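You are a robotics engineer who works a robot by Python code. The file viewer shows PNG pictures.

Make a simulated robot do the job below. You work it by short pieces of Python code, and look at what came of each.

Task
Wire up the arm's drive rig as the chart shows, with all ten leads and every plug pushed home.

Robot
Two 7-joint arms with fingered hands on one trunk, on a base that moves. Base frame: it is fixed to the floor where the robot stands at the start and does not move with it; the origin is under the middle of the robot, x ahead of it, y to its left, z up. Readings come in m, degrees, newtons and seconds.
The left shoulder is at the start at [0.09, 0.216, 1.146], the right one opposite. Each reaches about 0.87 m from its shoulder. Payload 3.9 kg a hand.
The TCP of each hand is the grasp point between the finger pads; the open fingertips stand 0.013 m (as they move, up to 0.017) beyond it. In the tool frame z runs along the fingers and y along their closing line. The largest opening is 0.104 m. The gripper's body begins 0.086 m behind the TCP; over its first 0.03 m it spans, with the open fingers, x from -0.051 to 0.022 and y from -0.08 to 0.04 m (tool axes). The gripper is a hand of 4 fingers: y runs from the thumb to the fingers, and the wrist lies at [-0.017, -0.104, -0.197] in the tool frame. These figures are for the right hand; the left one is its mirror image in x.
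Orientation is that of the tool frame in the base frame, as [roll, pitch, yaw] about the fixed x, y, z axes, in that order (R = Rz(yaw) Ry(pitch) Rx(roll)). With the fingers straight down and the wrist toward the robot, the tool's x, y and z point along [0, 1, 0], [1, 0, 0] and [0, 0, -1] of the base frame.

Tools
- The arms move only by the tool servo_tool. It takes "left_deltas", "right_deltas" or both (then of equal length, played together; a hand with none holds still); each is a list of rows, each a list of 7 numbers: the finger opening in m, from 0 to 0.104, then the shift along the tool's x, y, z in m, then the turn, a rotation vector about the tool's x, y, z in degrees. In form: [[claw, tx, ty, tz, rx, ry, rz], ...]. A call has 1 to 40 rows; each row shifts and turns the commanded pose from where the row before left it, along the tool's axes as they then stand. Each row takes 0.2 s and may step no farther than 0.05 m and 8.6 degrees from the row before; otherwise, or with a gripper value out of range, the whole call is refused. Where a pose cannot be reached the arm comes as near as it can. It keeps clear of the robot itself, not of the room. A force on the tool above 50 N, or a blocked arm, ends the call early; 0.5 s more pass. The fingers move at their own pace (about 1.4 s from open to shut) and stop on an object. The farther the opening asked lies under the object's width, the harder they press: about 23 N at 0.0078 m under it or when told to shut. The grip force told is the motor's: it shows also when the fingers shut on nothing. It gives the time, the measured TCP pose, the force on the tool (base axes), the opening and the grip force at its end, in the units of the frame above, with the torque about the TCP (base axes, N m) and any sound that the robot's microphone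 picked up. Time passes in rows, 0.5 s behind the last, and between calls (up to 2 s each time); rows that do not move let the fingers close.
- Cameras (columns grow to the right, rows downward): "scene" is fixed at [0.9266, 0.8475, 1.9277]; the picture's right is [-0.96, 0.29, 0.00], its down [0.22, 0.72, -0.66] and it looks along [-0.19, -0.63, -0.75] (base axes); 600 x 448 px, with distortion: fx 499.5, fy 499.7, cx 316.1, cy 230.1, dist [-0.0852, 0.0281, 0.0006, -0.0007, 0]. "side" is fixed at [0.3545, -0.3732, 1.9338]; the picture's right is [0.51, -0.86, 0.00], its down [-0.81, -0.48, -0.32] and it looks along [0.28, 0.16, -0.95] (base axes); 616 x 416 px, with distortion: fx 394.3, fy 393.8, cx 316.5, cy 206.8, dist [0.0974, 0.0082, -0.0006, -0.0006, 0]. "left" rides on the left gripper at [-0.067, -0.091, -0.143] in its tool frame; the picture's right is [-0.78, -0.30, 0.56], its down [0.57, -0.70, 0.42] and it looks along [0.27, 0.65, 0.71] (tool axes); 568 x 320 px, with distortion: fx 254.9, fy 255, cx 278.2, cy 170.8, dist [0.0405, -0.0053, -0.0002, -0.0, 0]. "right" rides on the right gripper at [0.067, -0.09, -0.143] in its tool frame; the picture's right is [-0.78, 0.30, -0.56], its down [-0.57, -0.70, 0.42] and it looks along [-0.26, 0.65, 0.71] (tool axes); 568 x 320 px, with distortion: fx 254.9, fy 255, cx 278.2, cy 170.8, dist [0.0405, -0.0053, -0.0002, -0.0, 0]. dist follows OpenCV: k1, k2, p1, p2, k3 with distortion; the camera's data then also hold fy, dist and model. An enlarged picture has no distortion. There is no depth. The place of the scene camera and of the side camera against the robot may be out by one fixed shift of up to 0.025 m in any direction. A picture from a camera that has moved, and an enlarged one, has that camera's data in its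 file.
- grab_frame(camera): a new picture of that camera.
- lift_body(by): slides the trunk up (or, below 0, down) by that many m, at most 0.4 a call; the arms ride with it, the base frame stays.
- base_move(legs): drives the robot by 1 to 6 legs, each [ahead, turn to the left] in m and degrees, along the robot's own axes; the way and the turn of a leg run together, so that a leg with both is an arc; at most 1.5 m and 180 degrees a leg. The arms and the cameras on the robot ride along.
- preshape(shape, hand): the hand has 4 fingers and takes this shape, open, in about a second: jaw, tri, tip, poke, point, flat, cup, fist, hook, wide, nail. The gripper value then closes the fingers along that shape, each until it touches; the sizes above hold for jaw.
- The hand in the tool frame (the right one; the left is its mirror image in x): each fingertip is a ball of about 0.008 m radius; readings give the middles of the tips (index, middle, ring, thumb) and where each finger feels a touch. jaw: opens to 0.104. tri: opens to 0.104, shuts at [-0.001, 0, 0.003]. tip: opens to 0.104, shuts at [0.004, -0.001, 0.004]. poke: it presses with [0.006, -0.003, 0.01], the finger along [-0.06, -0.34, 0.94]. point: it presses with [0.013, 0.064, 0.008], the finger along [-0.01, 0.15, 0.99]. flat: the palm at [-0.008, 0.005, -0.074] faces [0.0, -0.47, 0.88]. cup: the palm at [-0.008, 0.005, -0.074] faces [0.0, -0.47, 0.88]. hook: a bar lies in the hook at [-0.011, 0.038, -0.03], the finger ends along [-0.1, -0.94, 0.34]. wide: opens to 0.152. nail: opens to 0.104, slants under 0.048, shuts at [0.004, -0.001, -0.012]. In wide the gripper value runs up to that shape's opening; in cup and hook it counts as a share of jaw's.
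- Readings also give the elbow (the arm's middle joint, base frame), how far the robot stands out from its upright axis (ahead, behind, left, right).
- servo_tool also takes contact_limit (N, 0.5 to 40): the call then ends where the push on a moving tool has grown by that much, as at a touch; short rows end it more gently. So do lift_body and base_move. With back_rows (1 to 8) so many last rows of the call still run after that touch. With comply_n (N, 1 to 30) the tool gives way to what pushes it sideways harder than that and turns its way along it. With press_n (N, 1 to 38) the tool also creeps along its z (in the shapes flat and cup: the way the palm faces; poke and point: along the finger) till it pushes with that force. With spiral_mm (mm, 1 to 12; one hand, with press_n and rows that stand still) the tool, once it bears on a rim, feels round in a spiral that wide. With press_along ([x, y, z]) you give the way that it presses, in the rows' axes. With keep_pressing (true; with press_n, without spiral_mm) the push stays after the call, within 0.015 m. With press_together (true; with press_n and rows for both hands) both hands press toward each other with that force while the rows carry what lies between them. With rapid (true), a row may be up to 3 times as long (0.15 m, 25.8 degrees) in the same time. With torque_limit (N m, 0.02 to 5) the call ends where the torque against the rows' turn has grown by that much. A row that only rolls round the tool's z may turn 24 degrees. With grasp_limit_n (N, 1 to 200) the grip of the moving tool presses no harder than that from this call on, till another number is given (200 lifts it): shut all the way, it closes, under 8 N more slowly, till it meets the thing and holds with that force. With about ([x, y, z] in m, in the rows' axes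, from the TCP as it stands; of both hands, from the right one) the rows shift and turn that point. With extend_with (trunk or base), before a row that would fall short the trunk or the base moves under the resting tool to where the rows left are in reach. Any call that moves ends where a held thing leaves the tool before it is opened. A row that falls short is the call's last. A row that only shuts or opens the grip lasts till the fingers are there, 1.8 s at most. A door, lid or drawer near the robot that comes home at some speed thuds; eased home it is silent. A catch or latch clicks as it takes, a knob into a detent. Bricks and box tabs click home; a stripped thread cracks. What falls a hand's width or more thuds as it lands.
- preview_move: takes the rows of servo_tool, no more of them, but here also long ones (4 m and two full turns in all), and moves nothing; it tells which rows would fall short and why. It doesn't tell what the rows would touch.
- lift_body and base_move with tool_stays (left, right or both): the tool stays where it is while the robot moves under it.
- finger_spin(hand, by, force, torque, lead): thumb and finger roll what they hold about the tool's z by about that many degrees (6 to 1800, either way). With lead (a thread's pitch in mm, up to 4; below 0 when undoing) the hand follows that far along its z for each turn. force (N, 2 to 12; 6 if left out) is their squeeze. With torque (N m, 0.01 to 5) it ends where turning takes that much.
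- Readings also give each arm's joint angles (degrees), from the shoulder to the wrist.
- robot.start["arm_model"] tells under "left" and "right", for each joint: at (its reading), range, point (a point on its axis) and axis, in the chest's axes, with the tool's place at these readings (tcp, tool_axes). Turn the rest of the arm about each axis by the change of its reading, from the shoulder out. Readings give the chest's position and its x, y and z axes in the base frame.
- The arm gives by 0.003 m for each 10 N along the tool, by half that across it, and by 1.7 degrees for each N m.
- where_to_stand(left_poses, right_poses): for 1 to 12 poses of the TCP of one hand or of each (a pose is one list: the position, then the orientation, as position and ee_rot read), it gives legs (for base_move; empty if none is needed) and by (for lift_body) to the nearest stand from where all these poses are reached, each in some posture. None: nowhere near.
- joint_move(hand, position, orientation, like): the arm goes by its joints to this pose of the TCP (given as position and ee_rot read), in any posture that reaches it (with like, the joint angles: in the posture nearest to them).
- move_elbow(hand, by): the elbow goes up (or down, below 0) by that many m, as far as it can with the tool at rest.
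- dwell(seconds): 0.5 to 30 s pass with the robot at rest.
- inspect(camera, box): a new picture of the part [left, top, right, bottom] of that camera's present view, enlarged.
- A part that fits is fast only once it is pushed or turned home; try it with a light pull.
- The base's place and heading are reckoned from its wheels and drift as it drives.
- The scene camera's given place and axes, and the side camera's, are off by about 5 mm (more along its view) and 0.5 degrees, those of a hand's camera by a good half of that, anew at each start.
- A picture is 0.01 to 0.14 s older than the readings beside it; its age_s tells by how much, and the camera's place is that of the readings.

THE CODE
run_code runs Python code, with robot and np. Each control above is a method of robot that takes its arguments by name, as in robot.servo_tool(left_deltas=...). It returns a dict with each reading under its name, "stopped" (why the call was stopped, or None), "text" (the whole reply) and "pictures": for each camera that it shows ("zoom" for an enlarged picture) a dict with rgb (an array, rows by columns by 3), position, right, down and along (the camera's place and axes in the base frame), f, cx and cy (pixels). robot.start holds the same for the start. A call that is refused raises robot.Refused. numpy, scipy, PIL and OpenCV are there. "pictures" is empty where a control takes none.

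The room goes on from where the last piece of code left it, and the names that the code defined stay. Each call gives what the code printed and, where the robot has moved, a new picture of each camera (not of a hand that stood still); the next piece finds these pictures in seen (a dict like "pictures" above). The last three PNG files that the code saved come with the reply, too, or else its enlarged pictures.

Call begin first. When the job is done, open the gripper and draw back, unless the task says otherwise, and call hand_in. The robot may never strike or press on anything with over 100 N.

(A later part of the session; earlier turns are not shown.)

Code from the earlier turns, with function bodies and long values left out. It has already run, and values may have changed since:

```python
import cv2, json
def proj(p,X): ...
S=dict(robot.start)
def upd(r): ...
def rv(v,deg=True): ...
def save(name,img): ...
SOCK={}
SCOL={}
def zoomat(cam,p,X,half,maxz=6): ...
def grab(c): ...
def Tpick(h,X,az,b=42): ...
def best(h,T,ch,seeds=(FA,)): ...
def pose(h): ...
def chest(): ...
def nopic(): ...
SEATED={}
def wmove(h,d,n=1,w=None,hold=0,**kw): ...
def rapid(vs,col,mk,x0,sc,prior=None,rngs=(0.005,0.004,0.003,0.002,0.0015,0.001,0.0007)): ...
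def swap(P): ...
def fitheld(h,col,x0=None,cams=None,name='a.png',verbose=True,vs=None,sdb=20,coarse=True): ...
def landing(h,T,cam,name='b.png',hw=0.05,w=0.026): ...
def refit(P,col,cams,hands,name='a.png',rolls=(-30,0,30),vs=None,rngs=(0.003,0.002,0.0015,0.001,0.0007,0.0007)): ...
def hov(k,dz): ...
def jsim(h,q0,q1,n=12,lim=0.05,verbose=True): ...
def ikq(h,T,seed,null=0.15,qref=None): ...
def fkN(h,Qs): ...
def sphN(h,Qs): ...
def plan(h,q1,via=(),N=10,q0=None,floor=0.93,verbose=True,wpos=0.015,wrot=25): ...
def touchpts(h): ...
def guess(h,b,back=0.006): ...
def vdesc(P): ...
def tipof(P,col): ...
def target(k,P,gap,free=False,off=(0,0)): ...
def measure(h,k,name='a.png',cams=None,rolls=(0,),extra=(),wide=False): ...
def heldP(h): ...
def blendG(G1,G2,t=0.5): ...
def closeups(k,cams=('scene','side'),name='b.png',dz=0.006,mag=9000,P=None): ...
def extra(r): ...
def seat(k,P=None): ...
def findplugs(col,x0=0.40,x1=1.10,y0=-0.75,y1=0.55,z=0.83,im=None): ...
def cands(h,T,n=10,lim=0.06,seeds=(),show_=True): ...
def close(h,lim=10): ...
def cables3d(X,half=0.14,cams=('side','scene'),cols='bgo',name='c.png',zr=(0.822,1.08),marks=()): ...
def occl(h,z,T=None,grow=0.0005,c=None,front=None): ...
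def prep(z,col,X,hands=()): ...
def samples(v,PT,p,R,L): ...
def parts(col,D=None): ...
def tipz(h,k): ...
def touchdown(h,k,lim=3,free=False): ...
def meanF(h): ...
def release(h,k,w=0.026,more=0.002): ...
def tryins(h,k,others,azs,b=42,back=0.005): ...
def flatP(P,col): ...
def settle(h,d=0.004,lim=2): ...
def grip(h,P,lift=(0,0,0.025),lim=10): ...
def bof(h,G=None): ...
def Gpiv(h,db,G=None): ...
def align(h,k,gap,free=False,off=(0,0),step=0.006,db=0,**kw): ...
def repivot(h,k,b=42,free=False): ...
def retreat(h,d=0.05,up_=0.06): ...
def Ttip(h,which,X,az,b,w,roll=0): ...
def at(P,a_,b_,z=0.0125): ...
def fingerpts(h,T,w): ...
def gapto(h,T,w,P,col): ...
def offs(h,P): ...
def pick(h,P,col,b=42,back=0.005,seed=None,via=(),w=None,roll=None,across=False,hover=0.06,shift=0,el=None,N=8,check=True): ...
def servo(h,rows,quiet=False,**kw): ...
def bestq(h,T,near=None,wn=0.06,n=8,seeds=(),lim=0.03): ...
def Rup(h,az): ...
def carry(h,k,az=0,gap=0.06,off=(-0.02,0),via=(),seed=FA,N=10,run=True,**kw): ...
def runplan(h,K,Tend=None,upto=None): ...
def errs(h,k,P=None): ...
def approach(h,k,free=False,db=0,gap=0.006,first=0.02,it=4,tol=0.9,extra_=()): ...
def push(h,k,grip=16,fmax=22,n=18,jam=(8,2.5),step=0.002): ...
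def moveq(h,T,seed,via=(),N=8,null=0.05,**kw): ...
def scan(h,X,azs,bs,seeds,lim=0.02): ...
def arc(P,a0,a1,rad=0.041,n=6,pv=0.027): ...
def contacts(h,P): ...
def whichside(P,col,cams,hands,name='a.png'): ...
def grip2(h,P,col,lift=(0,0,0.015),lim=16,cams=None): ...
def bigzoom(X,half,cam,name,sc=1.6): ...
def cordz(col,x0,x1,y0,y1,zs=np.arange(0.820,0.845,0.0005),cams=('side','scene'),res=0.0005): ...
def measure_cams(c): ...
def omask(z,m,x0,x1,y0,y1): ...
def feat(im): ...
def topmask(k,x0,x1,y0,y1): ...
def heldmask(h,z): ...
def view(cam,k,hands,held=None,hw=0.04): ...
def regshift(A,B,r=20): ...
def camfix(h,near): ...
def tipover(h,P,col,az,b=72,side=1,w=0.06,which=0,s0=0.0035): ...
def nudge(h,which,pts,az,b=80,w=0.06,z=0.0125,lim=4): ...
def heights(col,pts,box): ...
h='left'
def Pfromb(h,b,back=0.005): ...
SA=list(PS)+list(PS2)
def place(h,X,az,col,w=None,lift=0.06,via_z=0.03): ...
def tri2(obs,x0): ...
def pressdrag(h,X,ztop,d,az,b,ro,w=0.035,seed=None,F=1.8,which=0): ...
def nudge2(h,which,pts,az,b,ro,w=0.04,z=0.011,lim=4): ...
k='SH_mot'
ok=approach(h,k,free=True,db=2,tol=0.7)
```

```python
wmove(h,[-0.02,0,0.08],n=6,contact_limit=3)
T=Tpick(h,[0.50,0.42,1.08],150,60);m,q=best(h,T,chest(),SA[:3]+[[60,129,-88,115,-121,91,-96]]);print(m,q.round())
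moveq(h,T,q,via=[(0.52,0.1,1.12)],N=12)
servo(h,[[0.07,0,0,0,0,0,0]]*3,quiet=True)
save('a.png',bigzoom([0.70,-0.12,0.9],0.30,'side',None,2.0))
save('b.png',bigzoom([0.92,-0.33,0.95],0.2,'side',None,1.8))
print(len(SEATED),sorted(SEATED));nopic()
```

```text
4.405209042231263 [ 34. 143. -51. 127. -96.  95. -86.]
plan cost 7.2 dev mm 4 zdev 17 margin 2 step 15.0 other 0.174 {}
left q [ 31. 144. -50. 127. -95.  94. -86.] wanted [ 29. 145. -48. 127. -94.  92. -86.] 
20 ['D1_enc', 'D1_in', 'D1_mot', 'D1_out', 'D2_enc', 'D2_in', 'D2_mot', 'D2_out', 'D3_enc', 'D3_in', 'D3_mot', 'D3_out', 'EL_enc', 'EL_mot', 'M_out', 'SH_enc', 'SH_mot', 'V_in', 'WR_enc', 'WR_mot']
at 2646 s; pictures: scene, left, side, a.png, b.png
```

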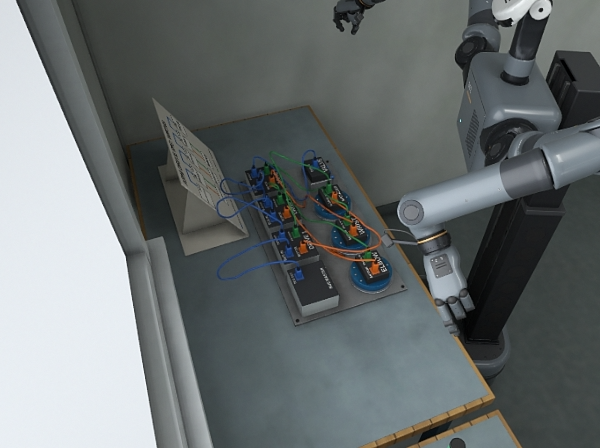

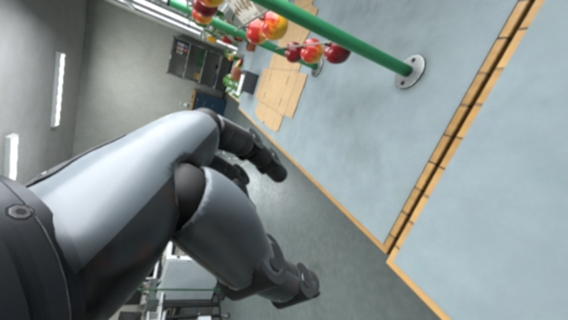

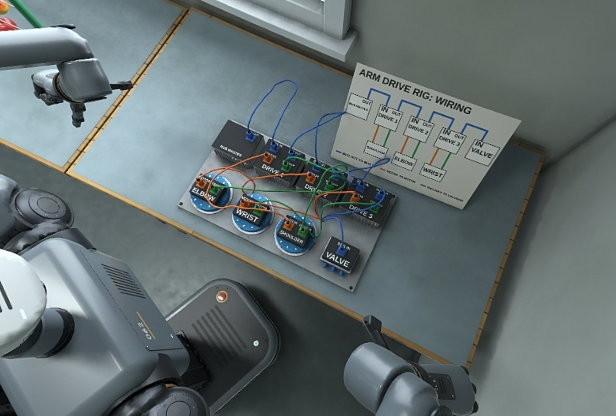

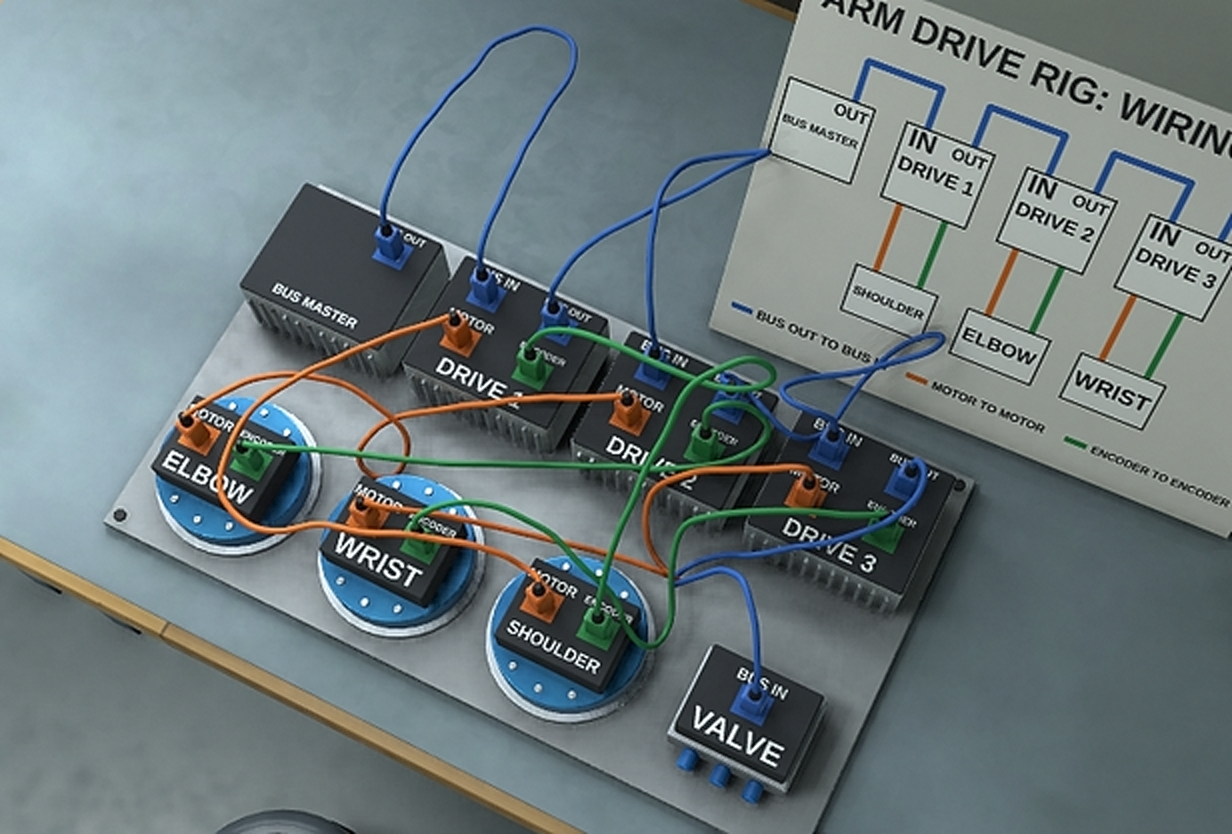

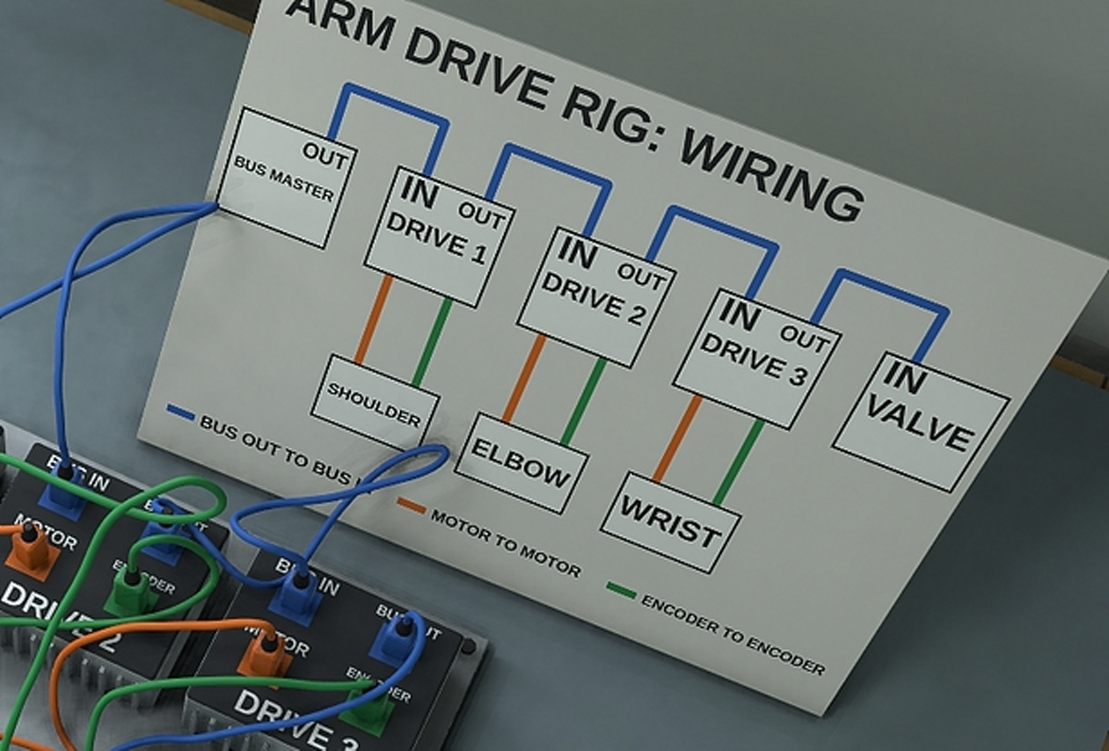

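```python
tiles=[];tiles2=[];rep=[]
gs,gd=grab('scene'),grab('side')
for k in sorted(SEATED):
    col=SCOL[k];X=SOCK[k]+[0,0,0.015];vs=[]
    for cam,g,tl in (('scene',gs,tiles),('side',gd,tiles2)):
        z=zoomat(cam,g,X,0.035);v=prep(z,col,X,());vs.append(v)
        u=proj(z,X);r=int(0.026*v['ppm']);im=z['rgb'][max(0,int(u[1])-r):int(u[1])+r,max(0,int(u[0])-r):int(u[0])+r]
        im=cv2.resize(im,(260,260),interpolation=cv2.INTER_CUBIC).copy();cv2.putText(im,k,(4,16),0,0.55,(255,255,0),1,cv2.LINE_AA);tl.append(im)
    Rp=SEATED[k][1];sols=[]
    for ro in ((0,) if col!='o' else (-15,0,15)):
        mk=lambda x:(X+x[:3],Rp@rv([0,x[4],x[5]])@rv([x[3],0,0]));prior=lambda x:np.r_[x[:2]/0.001,x[2]/0.005,x[3]/20,x[4:]/2]
        y,s,sv=rapid(vs,col,mk,[0,0,0,ro,0,0],np.array([.001,.001,.001,5,4,4]),prior,rngs=(0.002,0.0015,0.001,0.0007,0.0007));sols.append((s,y,sv))
    s,y,sv=max(sols,key=lambda t:t[0]);print(k,'dx dy dz mm',(y[:3]*1000).round(1),'tilt',y[4:].round(1),sv)
save('a.png',np.vstack([np.hstack(tiles[i:i+5]) for i in range(0,20,5)]))
save('b.png',np.vstack([np.hstack(tiles2[i:i+5]) for i in range(0,20,5)]));nopic()
```

```text
D1_enc dx dy dz mm [ 0.2 -0.3  0.6] tilt [0.2 0.8] [24.3 20.5]
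D1_in dx dy dz mm [0.2 0.1 1. ] tilt [0.3 0.3] [23.6 21.6]
D1_mot dx dy dz mm [-0.2  0.3  1.1] tilt [-0.  -0.1] [21.8 20.2]
D1_out dx dy dz mm [-0.2  1.1  0.9] tilt [-0.  -1.2] [24.3 21.7]
D2_enc dx dy dz mm [0.7 0.9 0.7] tilt [ 1.5 -0.4] [23.9 20.1]
D2_in dx dy dz mm [0.2 0.1 0.4] tilt [0.6 0. ] [20.5 18.5]
D2_mot dx dy dz mm [-0.7  0.8  0.8] tilt [2.1 0.3] [20.9 20.4]
D2_out dx dy dz mm [-0.1 -0.4  0.5] tilt [0.  0.7] [15.3  7.4]
D3_enc dx dy dz mm [-0.3  0.1 -1.4] tilt [-0.7 -0. ] [26.5  3.2]
D3_in dx dy dz mm [-0.1  0.2  0.4] tilt [-0.1  0.1] [20.6 16.3]
D3_mot dx dy dz mm [-0.1  0.   0.5] tilt [-0.6 -0.2] [25.6 15.9]
D3_out dx dy dz mm [-0.3  0.3  0.4] tilt [-0.3 -0.2] [27.9 12. ]
EL_enc dx dy dz mm [ 0.  -0.9  1. ] tilt [-0.   1.4] [19.4 11.9]
EL_mot dx dy dz mm [-0.4 -0.5  1. ] tilt [ 1.2 -0.6] [26.2 21.3]
M_out dx dy dz mm [0.7 0.4 1.1] tilt [1.2 0.2] [22.9 22.9]
SH_enc dx dy dz mm [0.7 0.  0.6] tilt [1.2 0.7] [27.3 18.1]
SH_mot dx dy dz mm [0.2 0.8 0.8] tilt [0.2 0.8] [24.8 22.5]
V_in dx dy dz mm [0.4 0.  0.3] tilt [0.6 0. ] [28.6 13.8]
WR_enc dx dy dz mm [ 0.2 -0.7  1. ] tilt [0.3 1. ] [24.2  9.9]
WR_mot dx dy dz mm [ 0.3 -1.2  0.9] tilt [-0.5 -1.8] [31.8 17. ]
at 2646 s; pictures: a.png, b.png
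```

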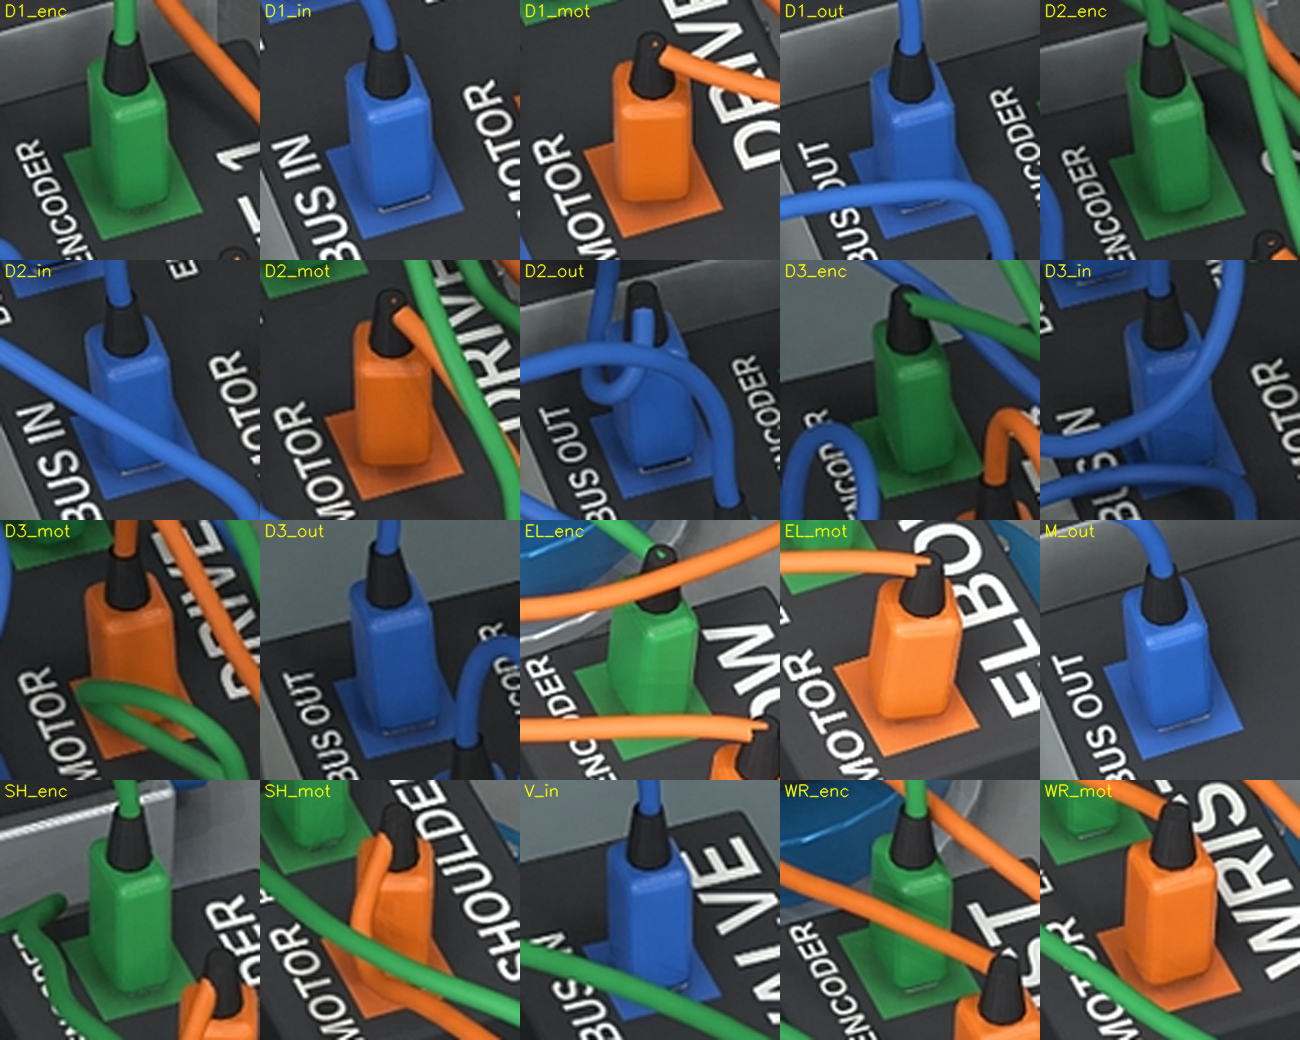

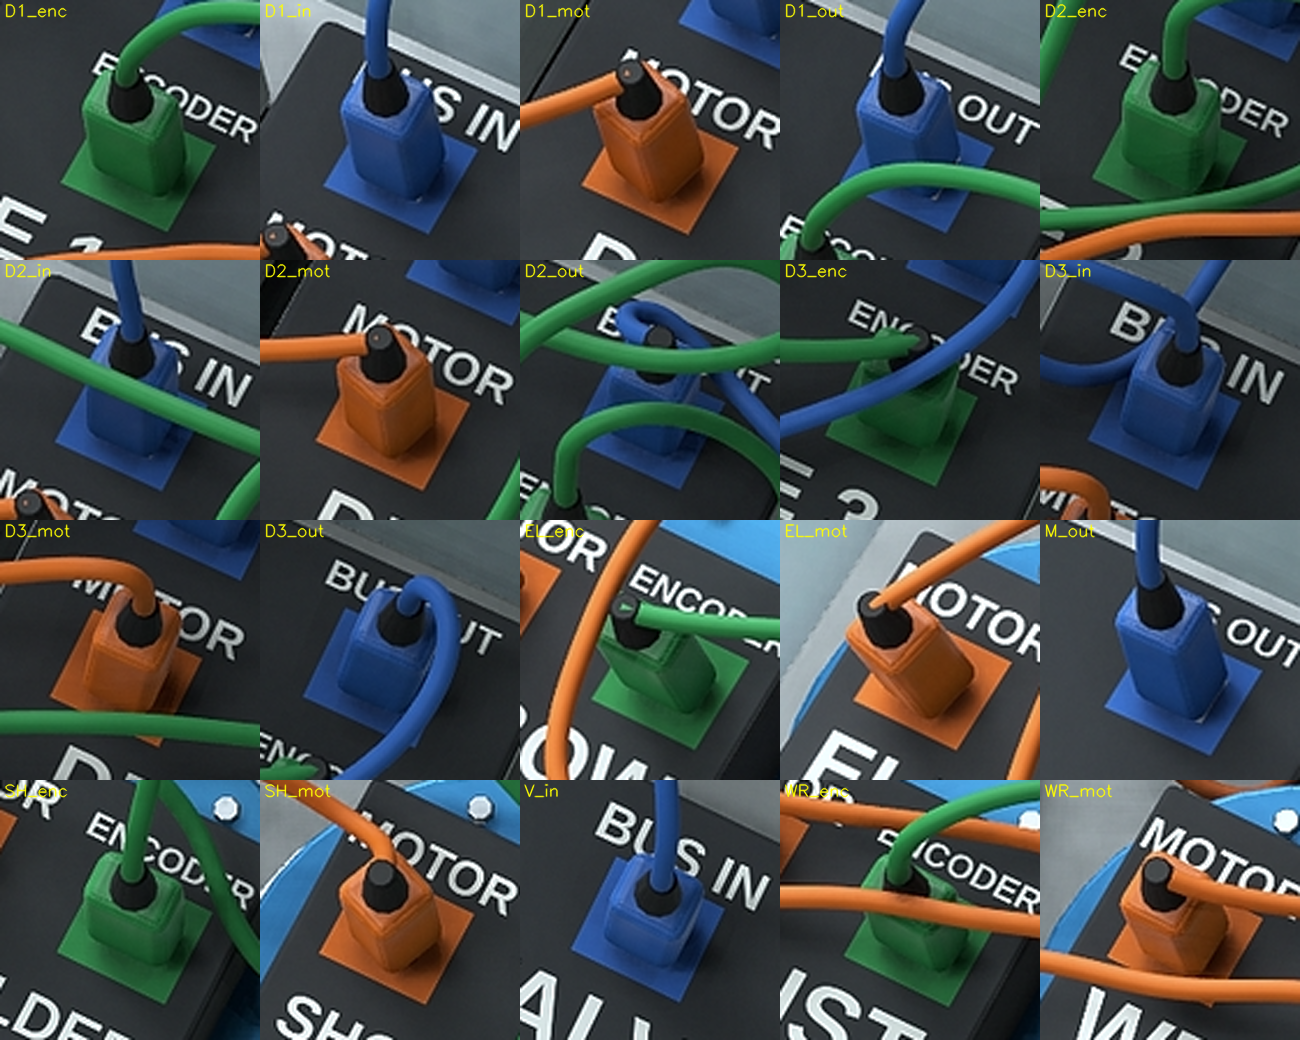

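```python
servo('right',[[0.07,0,0,0,0,0,0]]*3,quiet=True)
upd(robot.dwell(seconds=3))
s0=robot.start['pictures']['side']['rgb'];s1=grab('side')['rgb']
for nm,(x0,y0,x1,y1) in {'chart':(400,80,510,190),'master':(216,122,246,160),'valve':(322,255,352,280),'fruit/pole':(25,50,100,90)}.items():
    a_=cv2.cvtColor(s0[y0:y1,x0:x1],cv2.COLOR_RGB2GRAY).astype(np.float32);b_=cv2.cvtColor(s1[y0:y1,x0:x1],cv2.COLOR_RGB2GRAY).astype(np.float32)
    print(nm,np.round(cv2.phaseCorrelate(a_,b_)[0],2))
save('a.png',np.hstack([s0,s1]))
print(pose('left')[0],pose('right')[0],meanF('left'),S['left_touch'] if 'left_touch' in S else None);nopic()
```

```text
chart [0.03 0.01]
master [0.64 3.16]
valve [0.03 0.48]
fruit/pole [-33.52   5.36]
[0.4989 0.4209 1.0861] [ 0.3788 -0.5852  1.1838] [-0.14  0.23 -0.1 ] [[-0.0044, 0.0054, 0.0039], None, None, [0.0007, -0.0074, 0.0033]]
at 2650 s; pictures: scene, right, side, a.png
```

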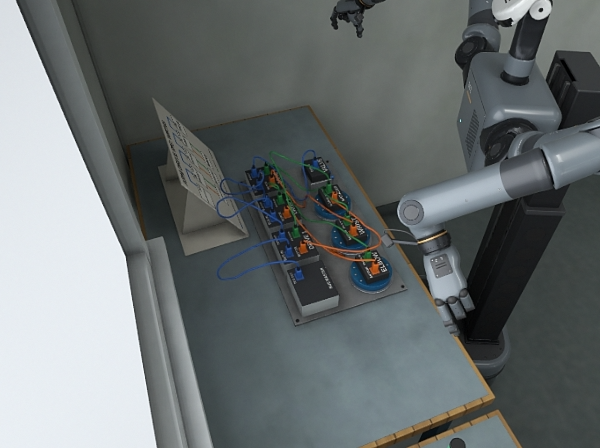

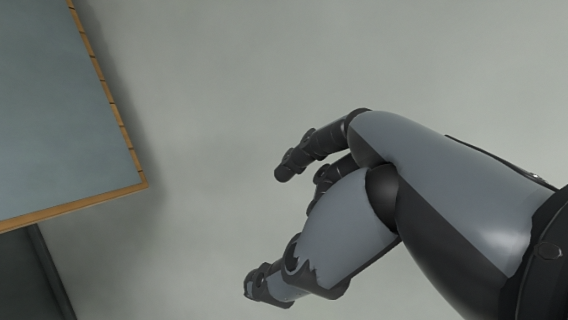

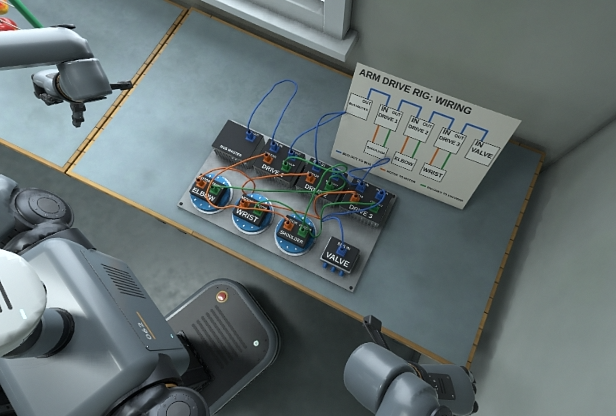

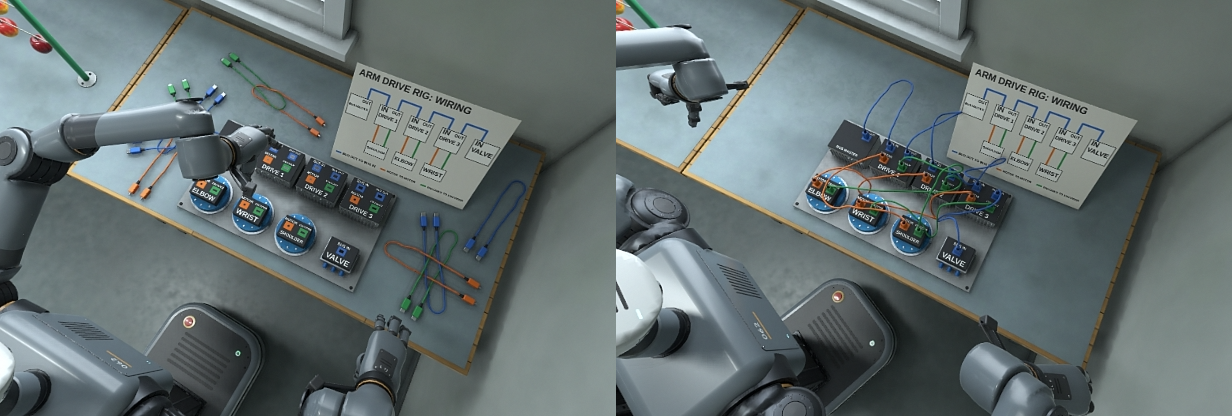

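Request:
hand_in()

```text
Handed in.
```

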